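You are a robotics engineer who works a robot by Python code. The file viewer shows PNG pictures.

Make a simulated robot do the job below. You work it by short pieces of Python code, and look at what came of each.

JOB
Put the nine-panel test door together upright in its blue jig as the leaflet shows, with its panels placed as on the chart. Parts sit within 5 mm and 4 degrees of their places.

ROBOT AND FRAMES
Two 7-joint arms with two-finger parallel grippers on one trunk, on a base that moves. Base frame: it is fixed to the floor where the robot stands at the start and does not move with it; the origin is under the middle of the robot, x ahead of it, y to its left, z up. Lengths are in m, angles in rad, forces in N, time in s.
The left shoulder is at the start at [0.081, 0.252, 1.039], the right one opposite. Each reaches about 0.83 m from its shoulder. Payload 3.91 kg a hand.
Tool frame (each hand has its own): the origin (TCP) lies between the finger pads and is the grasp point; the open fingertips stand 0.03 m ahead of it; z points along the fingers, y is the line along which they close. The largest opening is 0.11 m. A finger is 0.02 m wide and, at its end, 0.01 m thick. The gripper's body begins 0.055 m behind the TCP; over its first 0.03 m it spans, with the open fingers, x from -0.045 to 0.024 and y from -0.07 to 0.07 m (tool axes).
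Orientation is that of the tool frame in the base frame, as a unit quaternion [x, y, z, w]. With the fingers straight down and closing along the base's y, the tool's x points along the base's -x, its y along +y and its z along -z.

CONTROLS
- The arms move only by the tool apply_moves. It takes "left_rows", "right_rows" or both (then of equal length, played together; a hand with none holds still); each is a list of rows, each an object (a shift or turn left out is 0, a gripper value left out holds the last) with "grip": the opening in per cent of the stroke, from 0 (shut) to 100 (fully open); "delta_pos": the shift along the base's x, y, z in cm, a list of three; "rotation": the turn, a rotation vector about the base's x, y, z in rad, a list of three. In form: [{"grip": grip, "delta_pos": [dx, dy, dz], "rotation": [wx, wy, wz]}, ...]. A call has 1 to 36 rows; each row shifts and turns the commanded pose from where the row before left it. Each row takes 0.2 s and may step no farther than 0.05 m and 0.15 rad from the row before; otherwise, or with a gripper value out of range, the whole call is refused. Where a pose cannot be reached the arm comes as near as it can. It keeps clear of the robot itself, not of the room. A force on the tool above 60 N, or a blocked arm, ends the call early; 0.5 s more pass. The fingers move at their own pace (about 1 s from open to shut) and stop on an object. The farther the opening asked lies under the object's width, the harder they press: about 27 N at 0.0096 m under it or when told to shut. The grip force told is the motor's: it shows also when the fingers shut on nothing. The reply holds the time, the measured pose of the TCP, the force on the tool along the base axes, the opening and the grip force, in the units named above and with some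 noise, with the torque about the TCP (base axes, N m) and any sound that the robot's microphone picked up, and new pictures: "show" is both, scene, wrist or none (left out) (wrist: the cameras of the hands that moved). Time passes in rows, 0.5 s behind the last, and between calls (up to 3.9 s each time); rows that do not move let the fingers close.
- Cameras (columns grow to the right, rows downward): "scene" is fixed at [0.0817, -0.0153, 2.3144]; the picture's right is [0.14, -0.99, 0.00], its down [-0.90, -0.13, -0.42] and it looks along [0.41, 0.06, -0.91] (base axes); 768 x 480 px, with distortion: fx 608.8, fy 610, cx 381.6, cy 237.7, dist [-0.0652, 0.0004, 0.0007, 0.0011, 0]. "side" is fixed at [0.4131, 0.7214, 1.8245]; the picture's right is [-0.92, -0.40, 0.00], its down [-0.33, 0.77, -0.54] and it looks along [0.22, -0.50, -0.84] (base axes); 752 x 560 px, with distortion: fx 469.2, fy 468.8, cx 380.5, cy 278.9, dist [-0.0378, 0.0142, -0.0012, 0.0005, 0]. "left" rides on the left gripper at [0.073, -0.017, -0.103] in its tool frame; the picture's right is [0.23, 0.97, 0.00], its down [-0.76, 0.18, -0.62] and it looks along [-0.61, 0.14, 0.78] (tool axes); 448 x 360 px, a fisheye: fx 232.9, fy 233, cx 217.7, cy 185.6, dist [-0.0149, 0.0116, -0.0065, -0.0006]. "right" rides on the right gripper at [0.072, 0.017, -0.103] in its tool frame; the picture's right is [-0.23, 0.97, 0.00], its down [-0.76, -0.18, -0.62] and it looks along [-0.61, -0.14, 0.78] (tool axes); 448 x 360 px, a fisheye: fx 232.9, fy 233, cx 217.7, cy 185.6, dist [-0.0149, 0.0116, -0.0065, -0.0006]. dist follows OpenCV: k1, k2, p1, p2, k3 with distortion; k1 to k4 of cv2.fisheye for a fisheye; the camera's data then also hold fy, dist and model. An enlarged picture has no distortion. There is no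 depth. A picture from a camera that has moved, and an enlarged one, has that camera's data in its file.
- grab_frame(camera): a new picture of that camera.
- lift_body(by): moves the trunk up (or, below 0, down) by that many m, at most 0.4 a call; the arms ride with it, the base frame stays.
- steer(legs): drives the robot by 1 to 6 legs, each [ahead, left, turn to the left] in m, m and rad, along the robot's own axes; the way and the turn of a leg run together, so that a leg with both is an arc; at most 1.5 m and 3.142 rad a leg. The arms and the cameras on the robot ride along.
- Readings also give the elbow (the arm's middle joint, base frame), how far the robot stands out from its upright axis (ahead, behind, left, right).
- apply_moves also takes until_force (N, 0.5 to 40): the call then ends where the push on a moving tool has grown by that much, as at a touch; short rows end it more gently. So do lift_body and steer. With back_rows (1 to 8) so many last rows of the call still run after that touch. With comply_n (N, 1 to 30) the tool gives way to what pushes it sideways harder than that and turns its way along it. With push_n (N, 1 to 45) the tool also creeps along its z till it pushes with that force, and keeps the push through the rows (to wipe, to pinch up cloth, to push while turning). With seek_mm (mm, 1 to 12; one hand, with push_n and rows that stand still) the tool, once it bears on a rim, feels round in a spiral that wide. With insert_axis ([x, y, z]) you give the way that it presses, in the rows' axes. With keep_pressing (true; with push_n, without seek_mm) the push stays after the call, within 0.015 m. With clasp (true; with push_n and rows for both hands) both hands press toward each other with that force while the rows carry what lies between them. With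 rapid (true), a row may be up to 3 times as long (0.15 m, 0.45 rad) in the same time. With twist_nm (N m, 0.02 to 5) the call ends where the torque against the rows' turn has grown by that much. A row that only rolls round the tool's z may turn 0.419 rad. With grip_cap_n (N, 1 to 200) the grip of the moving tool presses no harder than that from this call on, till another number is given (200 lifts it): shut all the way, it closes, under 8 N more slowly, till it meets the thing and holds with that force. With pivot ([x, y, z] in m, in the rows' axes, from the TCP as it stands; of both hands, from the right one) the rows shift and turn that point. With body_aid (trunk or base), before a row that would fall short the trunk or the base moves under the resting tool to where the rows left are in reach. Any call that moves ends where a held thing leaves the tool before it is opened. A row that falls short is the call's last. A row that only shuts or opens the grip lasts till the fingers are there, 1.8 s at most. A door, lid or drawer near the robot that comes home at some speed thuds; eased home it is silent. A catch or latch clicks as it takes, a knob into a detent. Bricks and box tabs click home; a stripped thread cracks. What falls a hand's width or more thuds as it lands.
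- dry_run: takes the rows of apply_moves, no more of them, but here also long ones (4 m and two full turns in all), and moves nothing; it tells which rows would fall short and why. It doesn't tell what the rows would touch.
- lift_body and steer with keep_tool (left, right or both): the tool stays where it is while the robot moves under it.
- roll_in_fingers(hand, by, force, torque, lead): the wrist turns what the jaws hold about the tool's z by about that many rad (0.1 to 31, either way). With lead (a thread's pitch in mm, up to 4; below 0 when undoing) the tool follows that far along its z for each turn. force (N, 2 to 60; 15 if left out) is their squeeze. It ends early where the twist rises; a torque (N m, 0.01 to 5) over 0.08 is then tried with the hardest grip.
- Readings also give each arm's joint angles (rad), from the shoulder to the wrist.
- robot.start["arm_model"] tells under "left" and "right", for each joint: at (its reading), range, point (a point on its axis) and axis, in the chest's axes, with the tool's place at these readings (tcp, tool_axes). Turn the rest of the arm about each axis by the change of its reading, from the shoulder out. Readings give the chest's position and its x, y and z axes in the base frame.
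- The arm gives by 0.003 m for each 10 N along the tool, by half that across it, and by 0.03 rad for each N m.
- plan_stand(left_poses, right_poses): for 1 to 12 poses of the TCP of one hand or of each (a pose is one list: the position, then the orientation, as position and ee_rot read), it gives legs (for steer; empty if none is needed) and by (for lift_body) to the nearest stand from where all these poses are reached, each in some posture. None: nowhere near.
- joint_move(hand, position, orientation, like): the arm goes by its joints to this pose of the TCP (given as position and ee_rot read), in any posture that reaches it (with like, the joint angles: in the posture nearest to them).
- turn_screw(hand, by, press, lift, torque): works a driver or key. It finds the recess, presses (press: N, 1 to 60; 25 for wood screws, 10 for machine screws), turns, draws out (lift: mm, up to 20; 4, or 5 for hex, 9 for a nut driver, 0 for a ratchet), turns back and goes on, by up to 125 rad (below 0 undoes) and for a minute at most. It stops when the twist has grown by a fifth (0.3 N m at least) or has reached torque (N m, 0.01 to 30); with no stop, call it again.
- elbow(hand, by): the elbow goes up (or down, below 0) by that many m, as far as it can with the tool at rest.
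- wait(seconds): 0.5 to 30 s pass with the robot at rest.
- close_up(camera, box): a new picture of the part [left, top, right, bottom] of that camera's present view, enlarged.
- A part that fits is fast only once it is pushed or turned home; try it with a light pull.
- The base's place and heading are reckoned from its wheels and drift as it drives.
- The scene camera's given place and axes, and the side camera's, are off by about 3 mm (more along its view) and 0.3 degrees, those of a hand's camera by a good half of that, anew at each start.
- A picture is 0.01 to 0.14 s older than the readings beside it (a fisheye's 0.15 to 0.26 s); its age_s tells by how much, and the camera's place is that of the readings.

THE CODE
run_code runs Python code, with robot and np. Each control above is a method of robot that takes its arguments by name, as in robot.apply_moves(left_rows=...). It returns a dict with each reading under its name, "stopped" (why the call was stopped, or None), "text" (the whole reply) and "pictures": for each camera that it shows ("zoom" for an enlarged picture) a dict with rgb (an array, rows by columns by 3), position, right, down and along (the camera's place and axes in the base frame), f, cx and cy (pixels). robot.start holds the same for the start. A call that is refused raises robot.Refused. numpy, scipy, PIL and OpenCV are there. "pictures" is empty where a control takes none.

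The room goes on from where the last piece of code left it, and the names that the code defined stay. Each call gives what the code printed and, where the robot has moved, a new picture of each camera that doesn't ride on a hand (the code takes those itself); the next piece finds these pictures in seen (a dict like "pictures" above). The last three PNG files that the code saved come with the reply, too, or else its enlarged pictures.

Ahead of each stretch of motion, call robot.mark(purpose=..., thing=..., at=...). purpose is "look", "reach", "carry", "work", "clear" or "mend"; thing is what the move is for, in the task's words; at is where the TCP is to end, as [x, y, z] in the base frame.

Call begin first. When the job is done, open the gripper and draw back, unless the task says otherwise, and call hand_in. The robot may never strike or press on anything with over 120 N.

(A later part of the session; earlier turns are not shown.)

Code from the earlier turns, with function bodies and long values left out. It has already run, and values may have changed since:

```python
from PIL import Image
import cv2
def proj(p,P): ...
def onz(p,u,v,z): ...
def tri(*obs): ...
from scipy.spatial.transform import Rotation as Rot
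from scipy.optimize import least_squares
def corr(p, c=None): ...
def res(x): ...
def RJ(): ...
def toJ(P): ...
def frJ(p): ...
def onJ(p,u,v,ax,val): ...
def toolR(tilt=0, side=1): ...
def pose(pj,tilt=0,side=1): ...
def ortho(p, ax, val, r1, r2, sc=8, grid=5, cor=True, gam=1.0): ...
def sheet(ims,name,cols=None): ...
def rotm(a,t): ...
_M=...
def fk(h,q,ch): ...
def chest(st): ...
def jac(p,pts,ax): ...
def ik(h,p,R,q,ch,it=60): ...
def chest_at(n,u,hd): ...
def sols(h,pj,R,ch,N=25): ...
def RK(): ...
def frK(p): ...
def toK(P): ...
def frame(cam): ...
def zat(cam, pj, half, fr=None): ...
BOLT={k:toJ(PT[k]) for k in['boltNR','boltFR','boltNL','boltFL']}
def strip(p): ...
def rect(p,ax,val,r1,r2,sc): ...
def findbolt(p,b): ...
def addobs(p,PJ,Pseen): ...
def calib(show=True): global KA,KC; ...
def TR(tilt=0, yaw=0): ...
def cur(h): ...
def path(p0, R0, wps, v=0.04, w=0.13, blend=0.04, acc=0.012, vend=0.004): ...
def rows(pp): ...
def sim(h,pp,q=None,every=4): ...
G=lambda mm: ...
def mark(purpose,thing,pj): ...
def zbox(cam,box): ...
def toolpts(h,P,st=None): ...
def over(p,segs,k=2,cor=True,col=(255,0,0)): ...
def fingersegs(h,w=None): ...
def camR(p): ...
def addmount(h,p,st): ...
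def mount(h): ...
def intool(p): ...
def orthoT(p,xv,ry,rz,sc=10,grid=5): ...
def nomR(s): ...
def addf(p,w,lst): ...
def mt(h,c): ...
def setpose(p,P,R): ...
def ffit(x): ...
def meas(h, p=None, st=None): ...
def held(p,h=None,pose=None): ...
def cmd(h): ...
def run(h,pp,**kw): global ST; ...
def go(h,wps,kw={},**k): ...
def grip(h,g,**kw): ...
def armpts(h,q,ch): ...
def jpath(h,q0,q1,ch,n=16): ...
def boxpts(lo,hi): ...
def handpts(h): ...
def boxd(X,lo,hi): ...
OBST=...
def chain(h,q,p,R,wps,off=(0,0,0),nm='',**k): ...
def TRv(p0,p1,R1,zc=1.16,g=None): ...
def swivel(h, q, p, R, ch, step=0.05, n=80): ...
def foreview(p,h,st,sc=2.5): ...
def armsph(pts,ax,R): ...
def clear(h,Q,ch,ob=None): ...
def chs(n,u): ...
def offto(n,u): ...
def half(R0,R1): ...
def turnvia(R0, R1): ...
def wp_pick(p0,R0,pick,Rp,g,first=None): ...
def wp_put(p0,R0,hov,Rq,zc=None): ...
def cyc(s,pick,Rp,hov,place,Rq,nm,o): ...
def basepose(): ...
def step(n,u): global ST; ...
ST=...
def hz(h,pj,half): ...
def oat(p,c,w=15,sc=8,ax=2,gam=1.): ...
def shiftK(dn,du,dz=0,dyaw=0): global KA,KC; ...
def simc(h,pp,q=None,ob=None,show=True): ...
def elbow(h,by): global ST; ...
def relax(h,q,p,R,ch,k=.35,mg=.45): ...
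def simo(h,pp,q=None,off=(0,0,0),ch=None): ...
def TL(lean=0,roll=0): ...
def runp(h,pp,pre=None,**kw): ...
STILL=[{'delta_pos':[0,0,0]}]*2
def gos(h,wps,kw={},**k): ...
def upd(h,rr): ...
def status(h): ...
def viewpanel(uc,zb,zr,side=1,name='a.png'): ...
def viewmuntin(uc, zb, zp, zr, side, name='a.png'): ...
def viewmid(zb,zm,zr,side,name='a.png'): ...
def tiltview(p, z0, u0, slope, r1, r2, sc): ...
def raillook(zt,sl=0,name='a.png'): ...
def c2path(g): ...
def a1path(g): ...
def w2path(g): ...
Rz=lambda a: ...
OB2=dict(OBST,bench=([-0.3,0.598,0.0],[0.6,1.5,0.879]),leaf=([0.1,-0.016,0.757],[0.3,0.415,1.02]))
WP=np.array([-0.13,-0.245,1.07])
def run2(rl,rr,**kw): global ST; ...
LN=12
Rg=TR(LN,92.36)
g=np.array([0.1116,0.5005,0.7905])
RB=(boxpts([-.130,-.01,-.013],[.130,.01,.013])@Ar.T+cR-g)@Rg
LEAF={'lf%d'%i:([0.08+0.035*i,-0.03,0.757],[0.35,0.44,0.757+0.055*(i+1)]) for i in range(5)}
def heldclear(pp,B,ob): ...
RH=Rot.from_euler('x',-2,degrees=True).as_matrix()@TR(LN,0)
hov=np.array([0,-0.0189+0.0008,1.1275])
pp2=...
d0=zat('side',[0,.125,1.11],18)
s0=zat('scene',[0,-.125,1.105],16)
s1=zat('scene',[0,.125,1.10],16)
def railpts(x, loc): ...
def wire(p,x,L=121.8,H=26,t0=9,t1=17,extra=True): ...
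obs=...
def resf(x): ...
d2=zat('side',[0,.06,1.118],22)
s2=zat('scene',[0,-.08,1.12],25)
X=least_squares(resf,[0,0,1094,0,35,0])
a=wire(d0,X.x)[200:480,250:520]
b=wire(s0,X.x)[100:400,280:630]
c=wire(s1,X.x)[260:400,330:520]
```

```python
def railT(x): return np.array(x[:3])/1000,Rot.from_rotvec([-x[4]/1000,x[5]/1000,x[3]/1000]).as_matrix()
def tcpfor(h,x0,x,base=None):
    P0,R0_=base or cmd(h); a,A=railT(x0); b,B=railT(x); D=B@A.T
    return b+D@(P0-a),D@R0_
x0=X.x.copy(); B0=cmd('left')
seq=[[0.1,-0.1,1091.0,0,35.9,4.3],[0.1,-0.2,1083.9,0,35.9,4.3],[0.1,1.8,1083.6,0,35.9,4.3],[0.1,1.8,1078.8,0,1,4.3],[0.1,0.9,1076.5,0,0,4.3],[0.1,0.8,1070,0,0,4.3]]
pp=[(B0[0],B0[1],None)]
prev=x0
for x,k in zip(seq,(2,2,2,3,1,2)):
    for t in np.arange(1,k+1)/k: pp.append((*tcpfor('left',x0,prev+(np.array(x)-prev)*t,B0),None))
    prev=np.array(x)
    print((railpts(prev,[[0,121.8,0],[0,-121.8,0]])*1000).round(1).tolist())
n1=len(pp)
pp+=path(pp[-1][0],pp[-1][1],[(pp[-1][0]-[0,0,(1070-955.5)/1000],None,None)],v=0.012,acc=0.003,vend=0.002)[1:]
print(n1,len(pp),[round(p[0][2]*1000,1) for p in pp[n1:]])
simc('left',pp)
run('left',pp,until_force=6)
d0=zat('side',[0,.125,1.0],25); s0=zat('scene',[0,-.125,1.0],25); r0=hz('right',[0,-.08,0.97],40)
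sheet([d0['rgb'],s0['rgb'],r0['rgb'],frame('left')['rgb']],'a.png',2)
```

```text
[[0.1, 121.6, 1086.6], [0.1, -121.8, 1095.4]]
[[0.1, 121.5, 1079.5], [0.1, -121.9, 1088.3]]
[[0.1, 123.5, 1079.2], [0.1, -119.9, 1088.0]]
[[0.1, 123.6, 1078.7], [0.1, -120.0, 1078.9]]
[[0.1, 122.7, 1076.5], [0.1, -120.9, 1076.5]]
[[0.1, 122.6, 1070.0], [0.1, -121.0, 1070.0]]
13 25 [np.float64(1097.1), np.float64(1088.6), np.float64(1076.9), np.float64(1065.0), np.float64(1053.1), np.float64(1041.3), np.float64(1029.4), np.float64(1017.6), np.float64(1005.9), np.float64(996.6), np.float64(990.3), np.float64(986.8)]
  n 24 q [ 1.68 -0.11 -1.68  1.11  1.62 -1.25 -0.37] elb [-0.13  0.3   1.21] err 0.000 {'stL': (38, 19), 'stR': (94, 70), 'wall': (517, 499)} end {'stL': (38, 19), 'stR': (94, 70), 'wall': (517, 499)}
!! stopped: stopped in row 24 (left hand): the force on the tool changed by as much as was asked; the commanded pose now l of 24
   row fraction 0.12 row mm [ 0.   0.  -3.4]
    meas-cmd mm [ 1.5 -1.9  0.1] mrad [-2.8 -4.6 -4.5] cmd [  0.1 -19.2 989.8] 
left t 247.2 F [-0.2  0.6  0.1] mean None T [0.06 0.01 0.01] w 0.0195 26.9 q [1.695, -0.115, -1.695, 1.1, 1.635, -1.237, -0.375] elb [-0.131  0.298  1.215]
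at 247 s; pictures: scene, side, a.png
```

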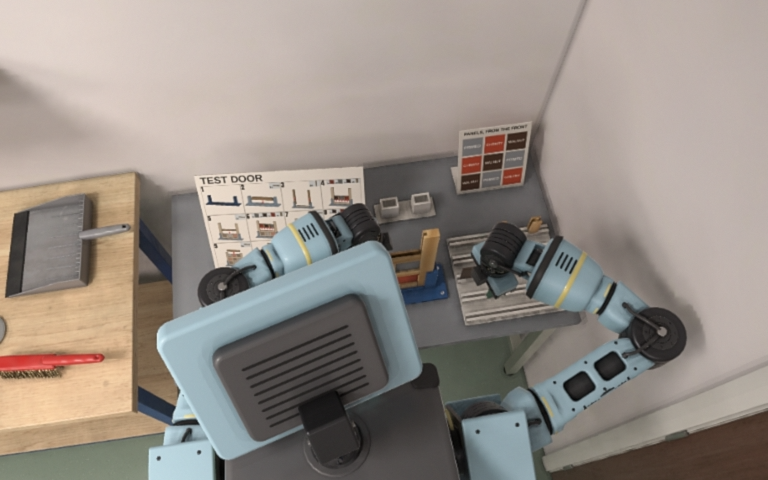

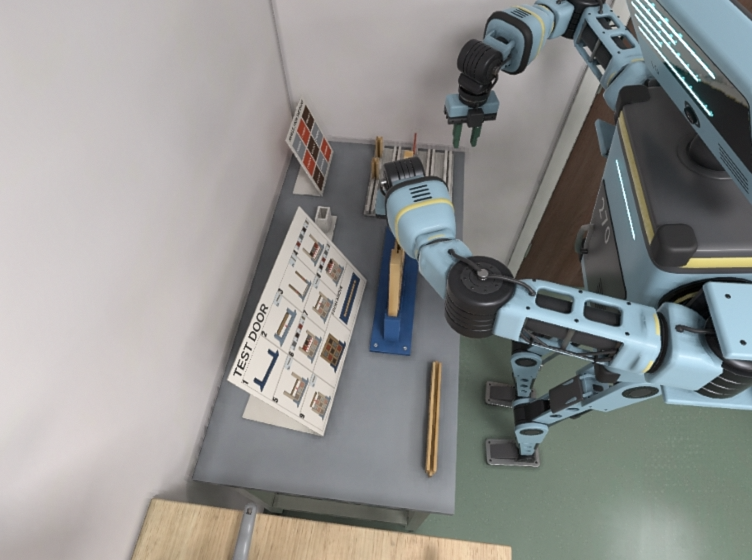

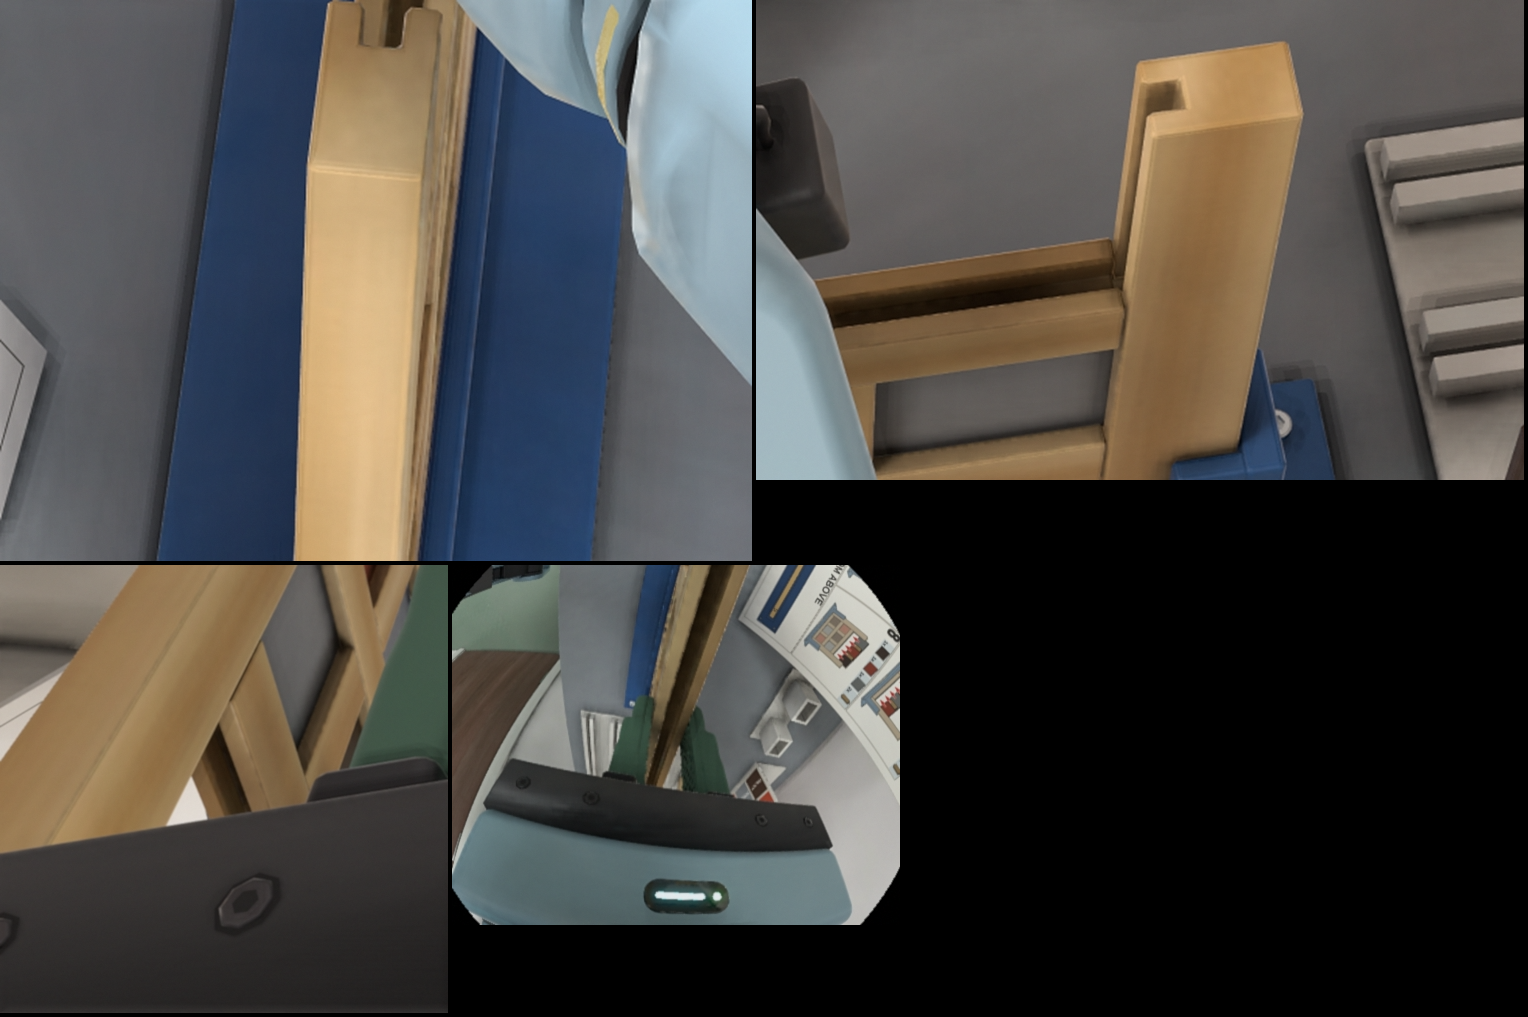

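```python
OFF=np.array([0.066,0.008,0])
OB3=dict(OBST,door=([-0.01,-0.122,0.767],[0.01,0.122,0.984]))
def simx(h,pp,q,off=OFF,ob=None,nm=''):
    Q,E,W,er=simo(h,pp,q,off); ch=chest(ST); ch=(ch[0]+RK()@np.array(off),ch[1])
    print(nm,'n',len(pp)-1,'q',Q[-1].round(2),'min',Q.min(0).round(2)[[3,5,6]],'max',Q.max(0).round(2)[[3,4,5,6]],'err %.3f'%er,clear(h,Q,ch,ob or OBST))
    return Q[-1]
q=np.array(ST['right_joint angles']); P=WP+OFF; R=TL(0,165)
def cyc2(P,R,q,part,ln,tgt,seat,zh,nm):
    Rg=TL(ln,180); part=np.array(part)
    wp=[] if P[1]<-0.2 else [(np.array([P[0],P[1],1.135]),R,None),(np.array([0.0,-0.20,1.135]),None,None)]
    pp=path(P,R,wp+[(part+[0,0,.09],Rg,None),(part,None,None)],v=0.045,blend=0.05); q=simx('right',pp,q,nm=nm+' fetch')
    hov=np.array([0,tgt,zh])
    pp=path(part,Rg,[(part+[0,0,.08],None,None),(np.array([0,-0.25,1.19]),None,None),(np.array([0,tgt,1.19]),None,None),(hov,None,None),(np.array([0,tgt,seat]),None,None)],v=0.045,blend=0.05); q=simx('right',pp,q,nm=nm+' put  ')
    return np.array([0,tgt,seat]),Rg,q
P,R,q=cyc2(P,R,q,[-0.005,-0.28,0.843],4,-0.088,1.054,1.075,'w3')
P,R,q=cyc2(P,R,q,[0.105,-0.466,0.845],20,-0.042,1.051,1.135,'a3')
P,R,q=cyc2(P,R,q,[-0.005,-0.375,0.843],2,0.091,1.054,1.075,'p3')
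P,R,q=cyc2(P,R,q,[0.105,-0.373,0.845],8,0.048,1.051,1.135,'a2')
P,R,q=cyc2(P,R,q,[-0.005,-0.461,0.843],20,0.009,1.054,1.142,'c3')
qR,PR,RR_=q,P,R
```

```text
w3 fetch n 9 q [ 1.6   1.08 -2.02  1.74 -1.83  1.06  2.33] min [1.74 1.06 2.17] max [ 2.2  -1.5   1.53  2.33] err 0.000 {'stL': (334, 300), 'stR': (54, 30), 'wall': (46, 177)}
w3 put   n 17 q [ 2.1   0.75 -1.99  2.   -1.44  1.37  2.76] min [1.74 1.06 2.31] max [ 2.   -1.23  1.76  2.76] err 0.000 {'stL': (185, 162), 'stR': (54, 29), 'wall': (59, 177)}
a3 fetch n 17 q [ 1.54  0.85 -1.99  0.88 -1.69  1.05  1.76] min [0.88 1.05 1.76] max [ 2.   -1.29  1.57  2.76] err 0.000 {'stL': (185, 162), 'stR': (75, 29), 'wall': (75, 22)}
a3 put   n 20 q [ 2.2   0.39 -2.14  1.9  -1.36  1.43  2.91] min [0.88 1.05 1.76] max [ 1.94 -1.18  1.86  2.91] err 0.000 {'stL': (109, 95), 'stR': (118, 80), 'wall': (72, 22)}
p3 fetch n 16 q [ 1.64  1.2  -2.07  1.56 -1.65  0.97  1.98] min [1.56 0.97 1.98] max [ 2.   -1.24  1.56  2.91] err 0.000 {'stL': (109, 95), 'stR': (97, 54), 'wall': (47, 79)}
p3 put   n 21 q [ 2.19  0.2  -2.07  1.76 -1.2   1.16  2.94] min [1.56 0.97 1.98] max [ 1.92 -1.07  1.74  2.94] err 0.000 {'stL': (70, 23), 'stR': (139, 109), 'wall': (46, 79)}
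a2 fetch n 19 q [ 1.59  0.86 -2.01  1.08 -1.54  1.05  1.85] min [1.08 1.05 1.85] max [ 1.99 -1.06  1.48  2.94] err 0.000 {'stL': (70, 23), 'stR': (105, 58), 'wall': (81, 91)}
a2 put   n 21 q [ 2.22  0.24 -2.12  1.8  -1.23  1.22  2.93] min [1.08 1.05 1.85] max [ 1.93 -1.06  1.76  2.93] err 0.000 {'stL': (75, 26), 'stR': (134, 100), 'wall': (72, 91)}
c3 fetch n 19 q [ 1.62  1.19 -2.09  1.46 -1.94  1.05  2.07] min [1.46 1.05 2.03] max [ 2.   -1.1   1.56  2.93] err 0.000 {'stL': (75, 26), 'stR': (106, 64), 'wall': (45, 27)}
c3 put   n 21 q [ 2.22  0.23 -2.14  1.81 -1.27  1.4   2.94] min [1.46 1.05 2.02] max [ 1.95 -1.13  1.9   2.94] err 0.000 {'stL': (77, 51), 'stR': (138, 113), 'wall': (45, 27)}
at 247 s; pictures: none, as the robot has not moved
```

```python
q=np.array(ST['right_joint angles']); P=WP+OFF; R=TL(0,165)
P,R,q=cyc2(P,R,q,[-0.005,-0.28,0.843],4,-0.088,1.054,1.075,'w3')
def cyc3(P,R,q,part,ln,tgt,seat,zh,nm,turn=False):
    Rg=TL(ln,0); part=np.array(part)
    wp=[(np.array([P[0],P[1],1.135]),R,None),(np.array([0.0,-0.22,1.135]),TL(8,110) if turn else None,None)]
    if turn: wp+=[(part+[-0.03,0.05,.2],TL(14,30),None)]
    pp=path(P,R,wp+[(part+[0,0,.11],Rg,None),(part,None,None)],v=0.045,w=0.145,blend=0.05); q=simx('right',pp,q,nm=nm+' fetch')
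    hov=np.array([0,tgt,zh])
    pp=path(part,Rg,[(part+[0,0,.08],None,None),(np.array([0,-0.27,1.19]),None,None),(np.array([0,tgt,1.19]),None,None),(hov,None,None),(np.array([0,tgt,seat]),None,None)],v=0.045,blend=0.05); q=simx('right',pp,q,nm=nm+' put  ')
    return np.array([0,tgt,seat]),Rg,q
P,R,q=cyc3(P,R,q,[0.105,-0.466,0.845],15,-0.042,1.051,1.135,'a3',True)
P,R,q=cyc3(P,R,q,[-0.005,-0.375,0.843],5,0.091,1.054,1.075,'p3')
P,R,q=cyc3(P,R,q,[0.105,-0.373,0.845],8,0.048,1.051,1.135,'a2')
P,R,q=cyc3(P,R,q,[-0.005,-0.468,0.843],10,0.002,1.054,1.142,'c3')
HC=np.array([-0.05,0.10,1.27])
pp=path(P,R,[(P+[0,0,.07],R,None),(HC+[0,-0.10,0],TL(-90,0),None),(HC+[0,-0.028,0],None,None)],v=0.045); q=simx('right',pp,q,nm='to handover')
pp=path(HC+[0,-0.028,0],TL(-90,0),[([-0.02,0.02,1.25],TL(-40,0),None),([0,0,1.17],TL(0,0),None),([0,0,1.095],None,None)],v=0.045); q=simx('right',pp,q,nm='place')
PK=np.array([-0.22,0.22,1.04])
ppl=path(*cmd('left'),[([0,-0.019,1.035],TR(12,0),None),([-0.125,0.0,1.045],TR(20,3),None),(PK,TR(55,27),None)],v=0.045,blend=0.035)
ql=simc('left',ppl)
g3=np.array([-0.1146,0.3458+0.045,0.804])
pp=path(PK+OFF,TR(55,27),[(g3+[0,0,.09],TR(5,0),None),(g3,None,None)]); ql=simx('left',pp,ql,nm='to R3')
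pp=path(g3,TR(5,0),[(g3+[0,0,.1],TR(5,0),None),([-0.11,0.27,1.12],TR(55,0),None),(HC+[0,0.028,-0.045],TR(95,0),None)],v=0.045); ql=simx('left',pp,ql,nm='R3 up')
print(_M['left']['rng'].T)
```

```text
w3 fetch n 9 q [ 1.6   1.08 -2.02  1.74 -1.83  1.06  2.33] min [1.74 1.06 2.17] max [ 2.2  -1.5   1.53  2.33] err 0.000 {'stL': (334, 300), 'stR': (54, 30), 'wall': (46, 177)}
w3 put   n 17 q [ 2.1   0.75 -1.99  2.   -1.44  1.37  2.76] min [1.74 1.06 2.31] max [ 2.   -1.23  1.76  2.76] err 0.000 {'stL': (185, 162), 'stR': (54, 29), 'wall': (59, 177)}
a3 fetch n 29 q [ 1.53  0.86 -1.97  0.83 -1.57  1.04 -1.5 ] min [ 0.83  1.04 -1.5 ] max [ 2.   -1.29  1.61  2.76] err 0.000 {'stL': (185, 162), 'stR': (75, 29), 'wall': (67, 55)}
a3 put   n 20 q [ 2.15  0.48 -2.06  1.92 -1.4   1.43 -0.24] min [ 0.83  1.04 -1.5 ] max [ 1.93 -1.19  1.83 -0.24] err 0.000 {'stL': (120, 52), 'stR': (111, 59), 'wall': (66, 55)}
p3 fetch n 16 q [ 1.64  1.19 -2.07  1.58 -1.73  1.   -1.1 ] min [ 1.58  1.   -1.11] max [ 1.99 -1.27  1.59 -0.24] err 0.000 {'stL': (120, 52), 'stR': (111, 49), 'wall': (47, 135)}
p3 put   n 22 q [ 2.1   0.21 -1.96  1.73 -1.29  1.3  -0.16] min [ 1.58  1.   -1.11] max [ 1.93 -1.1   1.78 -0.16] err 0.000 {'stL': (68, 22), 'stR': (138, 75), 'wall': (46, 135)}
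a2 fetch n 19 q [ 1.59  0.86 -2.    1.08 -1.55  1.05 -1.29] min [ 1.08  1.05 -1.29] max [ 1.99 -1.17  1.56 -0.16] err 0.000 {'stL': (68, 22), 'stR': (117, 62), 'wall': (78, 141)}
a2 put   n 21 q [ 2.13  0.29 -2.02  1.81 -1.31  1.32 -0.18] min [ 1.08  1.05 -1.29] max [ 1.93 -1.09  1.77 -0.18] err 0.000 {'stL': (76, 44), 'stR': (138, 80), 'wall': (68, 141)}
c3 fetch n 20 q [ 1.61  1.22 -2.06  1.37 -1.7   0.98 -1.32] min [ 1.37  0.98 -1.32] max [ 1.99 -1.19  1.58 -0.18] err 0.000 {'stL': (76, 44), 'stR': (132, 72), 'wall': (35, 48)}
c3 put   n 21 q [ 2.12  0.41 -2.    1.88 -1.37  1.39 -0.21] min [ 1.37  0.98 -1.32] max [ 1.93 -1.16  1.83 -0.21] err 0.000 {'stL': (101, 43), 'stR': (136, 94), 'wall': (35, 48)}
to handover n 20 q [ 1.64  0.98 -1.33  2.2  -0.37  0.38 -1.15] min [ 1.87  0.38 -1.26] max [ 2.21 -0.27  1.47 -0.21] err 0.000 {'stL': (101, 43), 'stR': (127, 94), 'wall': (69, 418)}
place n 17 q [ 2.27  0.5  -2.06  1.92 -1.21  1.23 -0.32] min [ 1.88  0.38 -1.15] max [ 2.2  -0.37  1.31 -0.32] err 0.000 {'stL': (151, 105), 'stR': (127, 101), 'wall': (100, 457)}
  n 12 q [ 2.15  0.94 -2.57  2.51 -0.27 -0.32  1.67] elb [-0.26  0.62  1.3 ] err 0.056 {'stL': (41, 20), 'stR': (95, 70), 'wall': (517, 499)} end {'stL': (226, 153), 'stR': (454, 402), 'wall': (838, 765)}
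to R3 n 13 q [ 1.56  0.99 -2.21  2.08  1.01 -0.87 -0.27] min [ 2.08 -0.91 -0.27] max [ 2.51  1.2  -0.28  1.67] err 0.056 {'stL': (186, 124), 'stR': (438, 383), 'wall': (846, 773)}
R3 up n 17 q [ 1.31  0.82 -1.15  2.19  2.51 -0.33 -1.11] min [ 2.08 -1.08 -1.13] max [ 2.4   2.56 -0.33 -0.27] err 0.000 {'stL': (130, 71), 'stR': (369, 322), 'wall': (775, 731)}
[[-1.1519 -0.4014 -2.5656  0.0349 -2.8623 -2.0071 -3.002 ]
 [ 2.9671  2.5656  2.5656  2.5133  2.8623  2.0071  3.002 ]]
at 247 s; pictures: none, as the robot has not moved
```

```python
fl=frame('left')
def viewfrom(h,P,R,pts):
    q=held(fl if h=='left' else frame(h),h,(frK(P),RK()@R)); return proj(corr(q),frK(pts)),toK(q['position'])
pts=np.array([[0,.125,.98],[0,.125,1.10],[0,-.125,.98],[0,-.125,1.10],[0,0,1.06]])
for PK,ti,ya in(([-0.215,0.22,0.94],75,33),([-0.20,0.24,0.95],75,30),([-0.20,0.22,0.96],80,30),([-0.19,0.25,0.97],75,25),([-0.21,0.25,0.94],80,30)):
    PK=np.array(PK); Rp=TR(ti,ya)
    ppl=path(*cmd('left'),[([0,-0.019,1.035],TR(12,0),None),([-0.125,0.0,1.04],TR(22,3),None),(PK,Rp,None)],v=0.045,blend=0.035)
    ql=simx('left',ppl,None,off=(0,0,0)); uv,c=viewfrom('left',PK+OFF,Rp,pts); print('   cam',c.round(3),uv.round(0).tolist())
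Image.fromarray(np.asarray(fl['rgb'])).save('a.png')
```

```text
n 15 q [ 0.33  1.12 -1.15  2.39 -0.78 -0.25  1.37] min [ 1.11 -1.29 -0.37] max [ 2.46  1.67 -0.25  1.37] err 0.000 {'stL': (41, 20), 'stR': (95, 70), 'wall': (517, 499)}
   cam [-0.226  0.318  0.897] [[253.0, 166.0], [231.0, 239.0], [171.0, 122.0], [163.0, 174.0], [194.0, 181.0]]
 n 15 q [ 0.25  1.17 -0.96  2.37 -0.49 -0.09  1.14] min [ 1.11 -1.29 -0.37] max [ 2.44  1.67 -0.09  1.14] err 0.000 {'stL': (41, 20), 'stR': (95, 70), 'wall': (517, 499)}
   cam [-0.206  0.342  0.907] [[244.0, 155.0], [223.0, 230.0], [171.0, 117.0], [163.0, 168.0], [190.0, 173.0]]
 n 15 q [ 0.18  1.07 -0.88  2.36 -0.54 -0.06  1.13] min [ 1.11 -1.29 -0.37] max [ 2.43  1.67 -0.06  1.13] err 0.000 {'stL': (41, 20), 'stR': (95, 70), 'wall': (517, 499)}
   cam [-0.204  0.319  0.907] [[258.0, 143.0], [234.0, 220.0], [179.0, 99.0], [170.0, 151.0], [199.0, 158.0]]
 n 14 q [ 0.47  1.25 -1.09  2.36  0.02  0.01  0.74] min [ 1.11 -1.29 -0.37] max [2.42 1.67 0.01 0.74] err 0.000 {'stL': (41, 20), 'stR': (95, 70), 'wall': (517, 499)}
   cam [-0.188  0.358  0.927] [[249.0, 141.0], [227.0, 220.0], [183.0, 109.0], [174.0, 160.0], [198.0, 163.0]]
 n 15 q [-0.09  1.06 -0.63  2.31 -0.54  0.1   1.07] min [ 1.11 -1.29 -0.37] max [2.43 1.67 0.1  1.09] err 0.000 {'stL': (41, 20), 'stR': (95, 70), 'wall': (517, 499)}
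   cam [-0.214  0.349  0.887] [[246.0, 148.0], [225.0, 217.0], [176.0, 105.0], [168.0, 154.0], [194.0, 161.0]]
at 247 s; pictures: a.png
```

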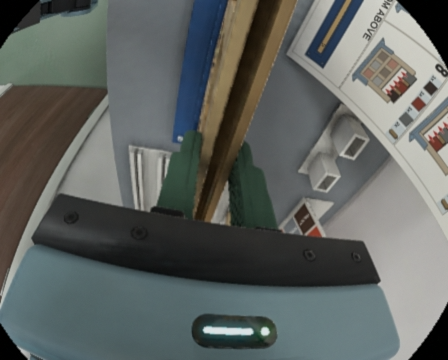

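```python
PK=np.array([-0.195,0.225,0.96]); Rp=TR(80,30)
OB4=dict(OBST,bench=OB2['bench'],table=([-0.172,-0.55,0.7],[0.4,0.54,0.7935]),door=OB3['door'])
ppl=path(*cmd('left'),[([0,-0.019,1.04],TR(12,0),None),([-0.125,0.0,1.04],TR(22,3),G(110)),(PK,Rp,None)],v=0.045,blend=0.035)
ql=simx('left',ppl,None,off=(0,0,0),ob=OB4); Q,E,W,er=simo('left',ppl); print(E[-1],W[-1]); print([(p[0]*1000).round(0) for p in ppl[:7]])
print(robot.dry_run(left_rows=rows(ppl))['text'][:300])
pp=path(PK+OFF,Rp,[(g3+[0,0,.1],TR(8,0),None),(g3,None,None)]); Q,E,W,er=simo('left',pp,ql,OFF); print(Q.round(2)); ql2=simx('left',pp,ql,nm='to R3',ob=OB4)
pp=path(g3,TR(8,0),[(g3+[0,0,.1],TR(8,0),None),([-0.11,0.27,1.12],TR(55,0),None),(HC+[0,0.028,-0.045],TR(98,0),None)],v=0.045); simx('left',pp,ql2,nm='R3 up')
```

```text
n 15 q [ 0.17  1.08 -0.86  2.35 -0.49 -0.04  1.09] min [ 1.11 -1.3  -0.37] max [ 2.43  1.67 -0.04  1.09] err 0.000 {'stL': (41, 20), 'stR': (95, 70), 'wall': (517, 499), 'bench': (114, 238), 'table': (168, 112), 'door': (99, 54)}
[-0.4437  0.644   1.0651] [-0.2885  0.3871  0.9929]
[array([  0., -19., 990.]), array([   0.,  -19., 1003.]), array([  -4.,  -18., 1032.]), array([ -45.,  -12., 1040.]), array([ -89.,   -6., 1040.]), array([-123.,   11., 1036.]), array([-135.,   32., 1028.])]
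every row is in reach
[[ 0.17  1.08 -0.86  2.35 -0.49 -0.04  1.09]
 [ 0.25  1.12 -0.94  2.36 -0.47 -0.06  1.1 ]
 [ 0.5   1.22 -1.17  2.37 -0.39 -0.1   1.09]
 [ 0.94  1.29 -1.59  2.38 -0.2  -0.14  0.97]
 [ 1.4   1.29 -2.03  2.39  0.08 -0.16  0.76]
 [ 1.77  1.24 -2.38  2.39  0.34 -0.19  0.56]
 [ 1.96  1.2  -2.54  2.39  0.67 -0.24  0.27]
 [ 1.97  1.21 -2.49  2.37  1.01 -0.38 -0.08]
 [ 2.    1.19 -2.48  2.36  1.13 -0.5  -0.2 ]
 [ 1.99  1.17 -2.43  2.34  1.2  -0.64 -0.27]
 [ 1.95  1.14 -2.38  2.32  1.22 -0.77 -0.3 ]
 [ 1.9   1.09 -2.33  2.29  1.22 -0.9  -0.31]
 [ 1.8   1.08 -2.3   2.23  1.16 -0.89 -0.33]
 [ 1.67  1.05 -2.26  2.15  1.1  -0.85 -0.32]
 [ 1.58  1.03 -2.22  2.1   1.06 -0.83 -0.32]
 [ 1.53  1.03 -2.18  2.07  1.04 -0.83 -0.33]]
to R3 n 15 q [ 1.53  1.03 -2.18  2.07  1.04 -0.83 -0.33] min [ 2.07 -0.9  -0.33] max [ 2.39  1.22 -0.04  1.1 ] err 0.000 {'stL': (223, 169), 'stR': (467, 413), 'wall': (860, 789), 'bench': (103, 95), 'table': (106, 61), 'door': (254, 204)}
R3 up n 17 q [ 1.22  0.8  -1.09  2.18  2.53 -0.34 -1.16] min [ 2.07 -1.04 -1.19] max [ 2.4   2.59 -0.34 -0.33] err 0.000 {'stL': (124, 65), 'stR': (366, 320), 'wall': (774, 730)}
at 247 s; pictures: scene, side
```

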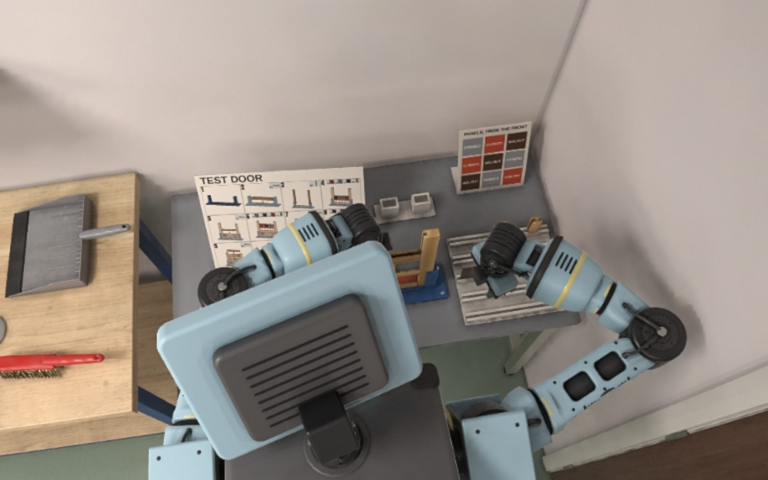

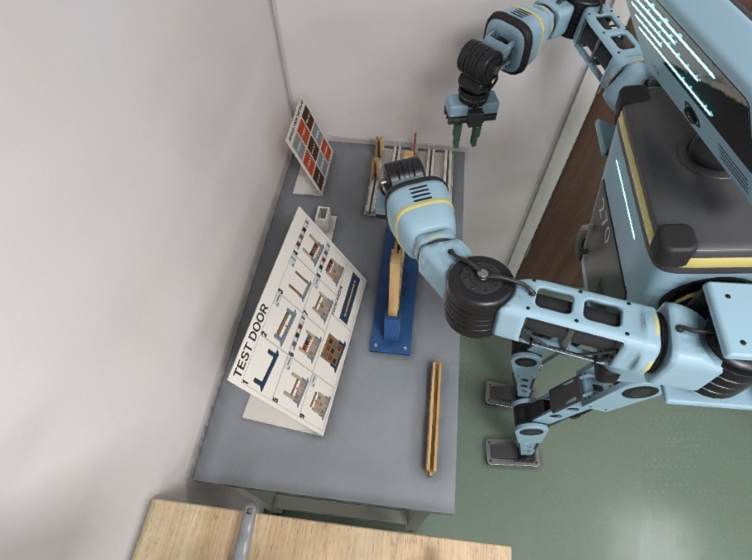

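```python
mark('clear','upper middle rail',PK)
run('left',[{'grip':G(42)}]+rows(ppl)+STILL[:1])
l_=hz('left',[0,0.02,0.95],110); fl=frame('left')
sheet([ortho(l_,0,-10,(-170,170),(770,1100),3,grid=10),fl['rgb']],'a.png')
s0=zat('scene',[0,-.135,1.0835],14); s1=zat('scene',[0,.135,1.0835],14); d0=zat('side',[0,-.135,1.0835],14); d1=zat('side',[0,.135,1.0835],16)
sheet([ortho(s1,2,1083.5,(110,165),(-16,16),10),ortho(s0,2,1083.5,(-165,-110),(-16,16),10),ortho(d1,2,1083.5,(110,165),(-16,16),10),ortho(d0,2,1083.5,(-165,-110),(-16,16),10)],'b.png',2)
```

```text
meas-cmd mm [ 0.4 -1.7 -0.1] mrad [4.  2.6 0.9] cmd [-195.  225.  960.] 
left t 251.0 F [-0.6 -0.6 -0.4] mean None T [-0.05  0.01  0.  ] w 0.1097 0.0 q [0.188, 1.077, -0.876, 2.347, -0.414, -0.047, 1.025] elb [-0.44   0.644  1.064]
at 251 s; pictures: scene, side, a.png, b.png
```

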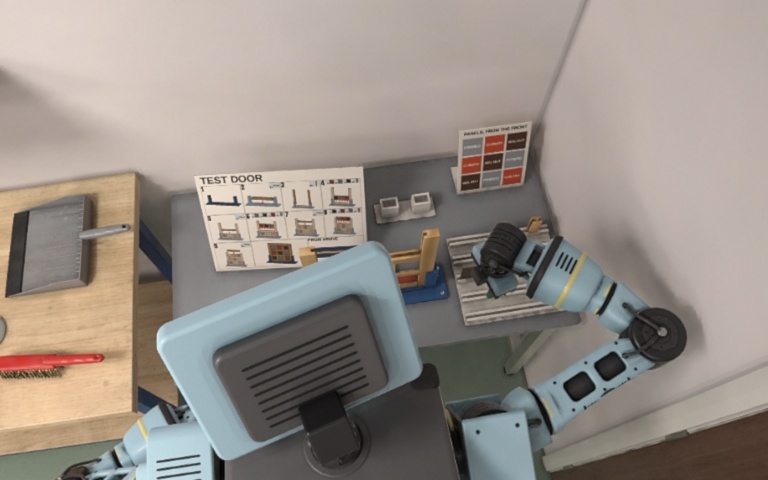

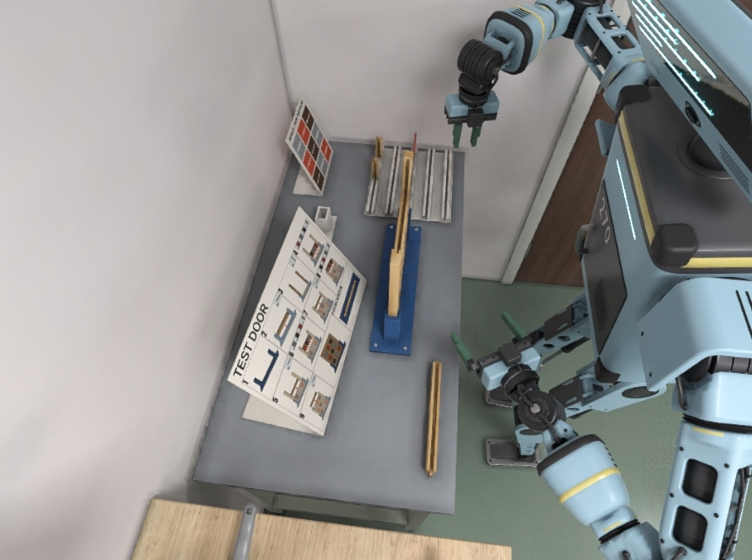

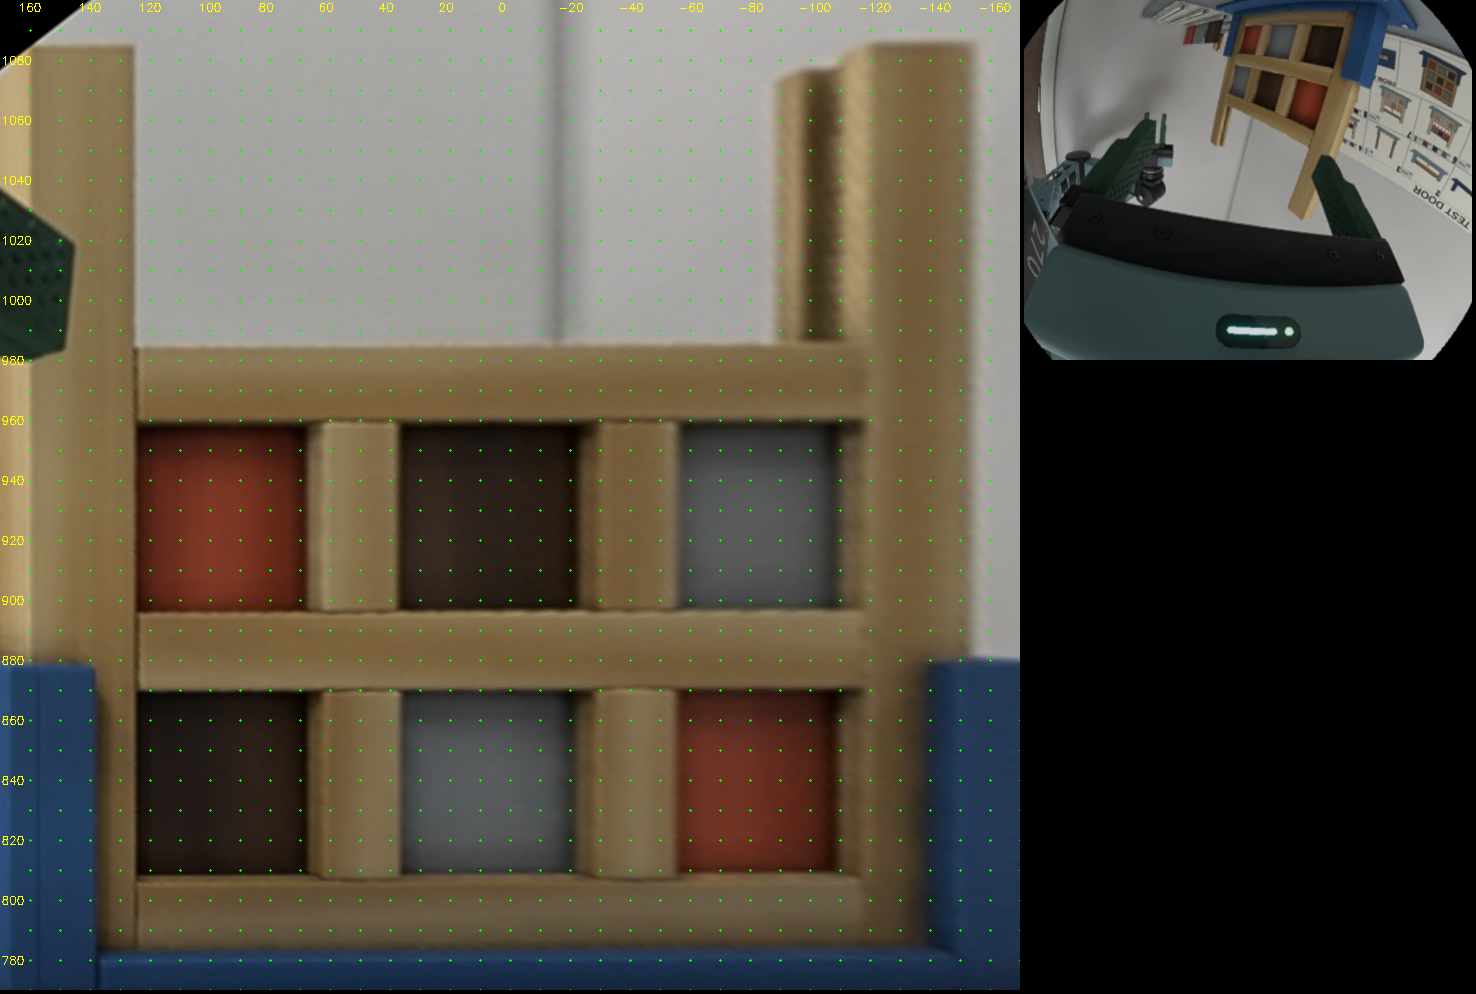

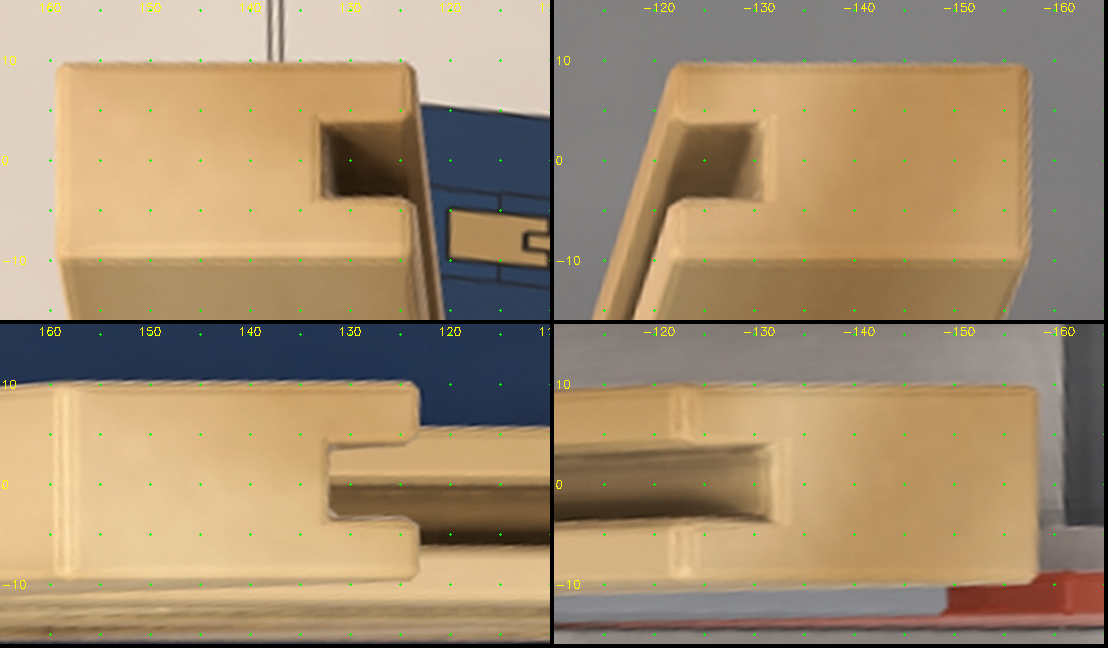

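```python
def bolts(h,names):
    out={}
    for nm in names:
        b=BOLT[nm]; p=hz(h,b,16); f=findbolt(p,b); out[nm]=None if f is None else ((f-b)*1000).round(2); out[nm+'_im']=oat(p,b,14,10)
    return out
b0=bolts('right',['boltNR','boltFR']); print({k:v for k,v in b0.items() if not k.endswith('_im')})
print(toK(basepose()[0]))
mark('reach','the last panels and muntins in the rack',WP+OFF)
bp=toK(basepose()[0]); step(bp[0]+OFF[0],bp[1]+OFF[1]); print(ST['text'][-700:])
b1=bolts('right',['boltNR','boltFR']); print({k:v for k,v in b1.items() if not k.endswith('_im')})
print(cmd('right')[0],cmd('left')[0])
sheet([b0['boltNR_im'],b0['boltFR_im'],b1['boltNR_im'],b1['boltFR_im'],frame('right')['rgb'],frame('left')['rgb']],'a.png',4)
```

```text
{'boltNR': array([ 0.56, -0.97,  0.  ]), 'boltFR': array([ 0.39, -1.28,  0.  ])}
[-0.4751  0.1082 -0.0034]
stopped None robot [-0.4105  0.114  -0.0034] [0.2057, 0.0847, 0.304] [0.2024, 0.0864, 1.2497]
left meas-cmd [ 2.3  1.1 -1.1] [ 2.  -2.   2.8]
right meas-cmd [2.5 5.1 0.4] [-3.   3.2  5.1]
ce: 0.1
left_joint angles: [0.18, 1.072, -0.867, 2.342, -0.415, -0.044, 1.019]
left_elbow: [0.0818, 0.6059, 1.0649]
right_position: [0.6399, -0.1456, 1.0734]
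right_ee_rot: [0.876, -0.482, 0.0, 0.003]
right_wrist_force: [0.2, -0.2, -0.4]
right_wrist_torque: [0.0, -0.04, 0.01]
right_gripper_width: 0.032
right_grip_force: 0.1
right_joint angles: [2.107, 1.316, -1.897, 2.197, -1.496, 1.531, 2.173]
right_elbow: [0.4969, -0.4166, 1.2764]
trunk travel left (down, up): [-0.499, 0.016]
robot x, y, heading: [0.2057, 0.0847, 0.304]
stands out: [0.406, 0.28, 0.607, 0.638]
chest position: [0.2024, 0.0864, 1.2497]
chest axes: [[0.9375, 0.2915, -0.1898], [-0.2969, 0.9549, 0.0001], [0.1813, 0.0563, 0.9818]]
{'boltNR': array([-1.45, -3.07,  0.  ]), 'boltFR': array([-1.66, -3.45,  0.  ])}
[-0.0657 -0.2396  1.07  ] [-0.1302  0.2305  0.96  ]
at 253 s; pictures: scene, side, a.png
```

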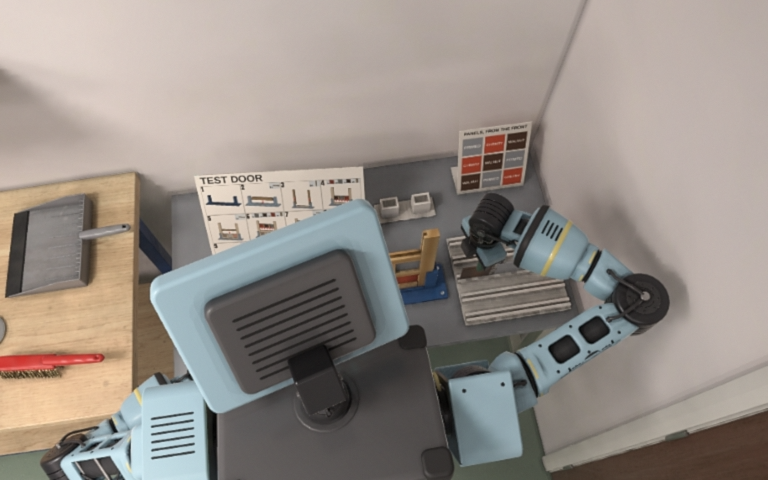

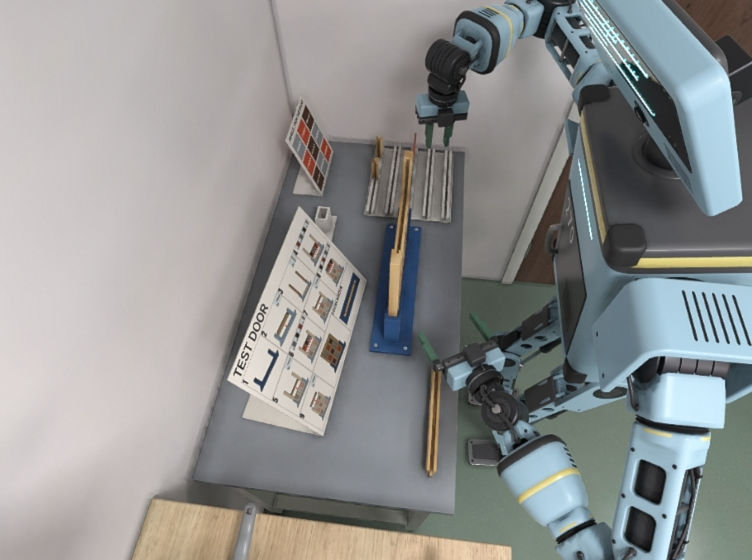

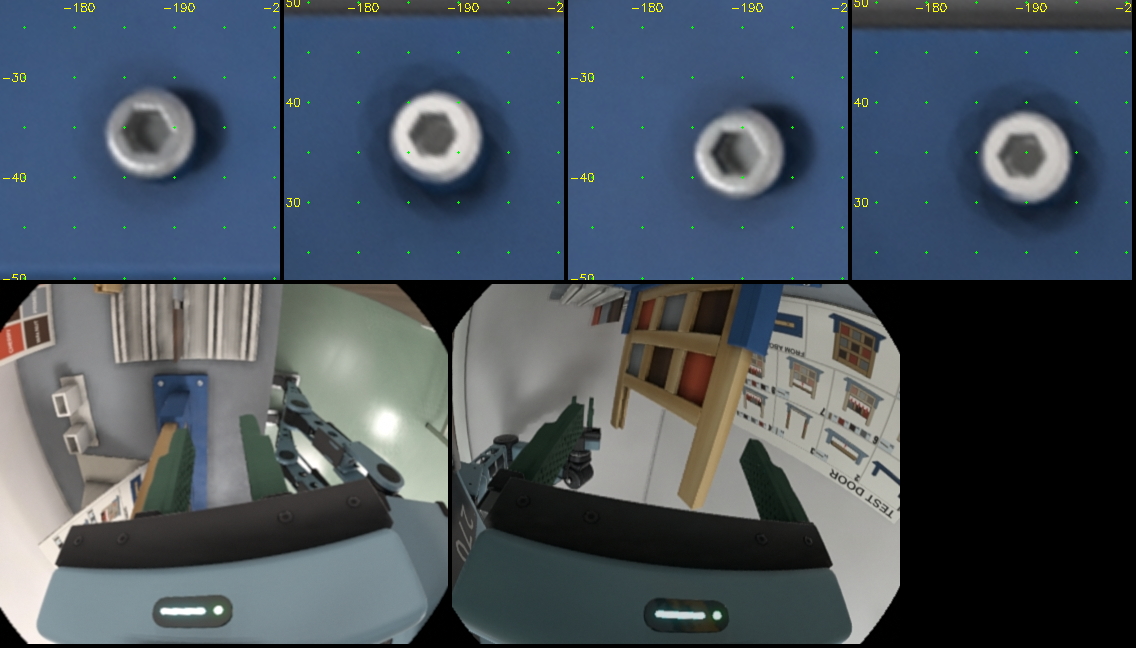

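```python
shiftK(-2.0,-2.1)
b1=bolts('right',['boltNR','boltFR']); print({k:v for k,v in b1.items() if not k.endswith('_im')})
la=hz('left',[0,0.07,1.02],65); lb=hz('left',[0,-0.07,1.0],50)
sheet([ortho(la,0,-10,(20,170),(940,1095),6),ortho(lb,0,-10,(-170,-20),(940,1095),6)],'a.png')
```

```text
{'boltNR': array([ 0.53, -0.96,  0.  ]), 'boltFR': array([ 0.36, -1.33,  0.  ])}
at 253 s; pictures: a.png
```

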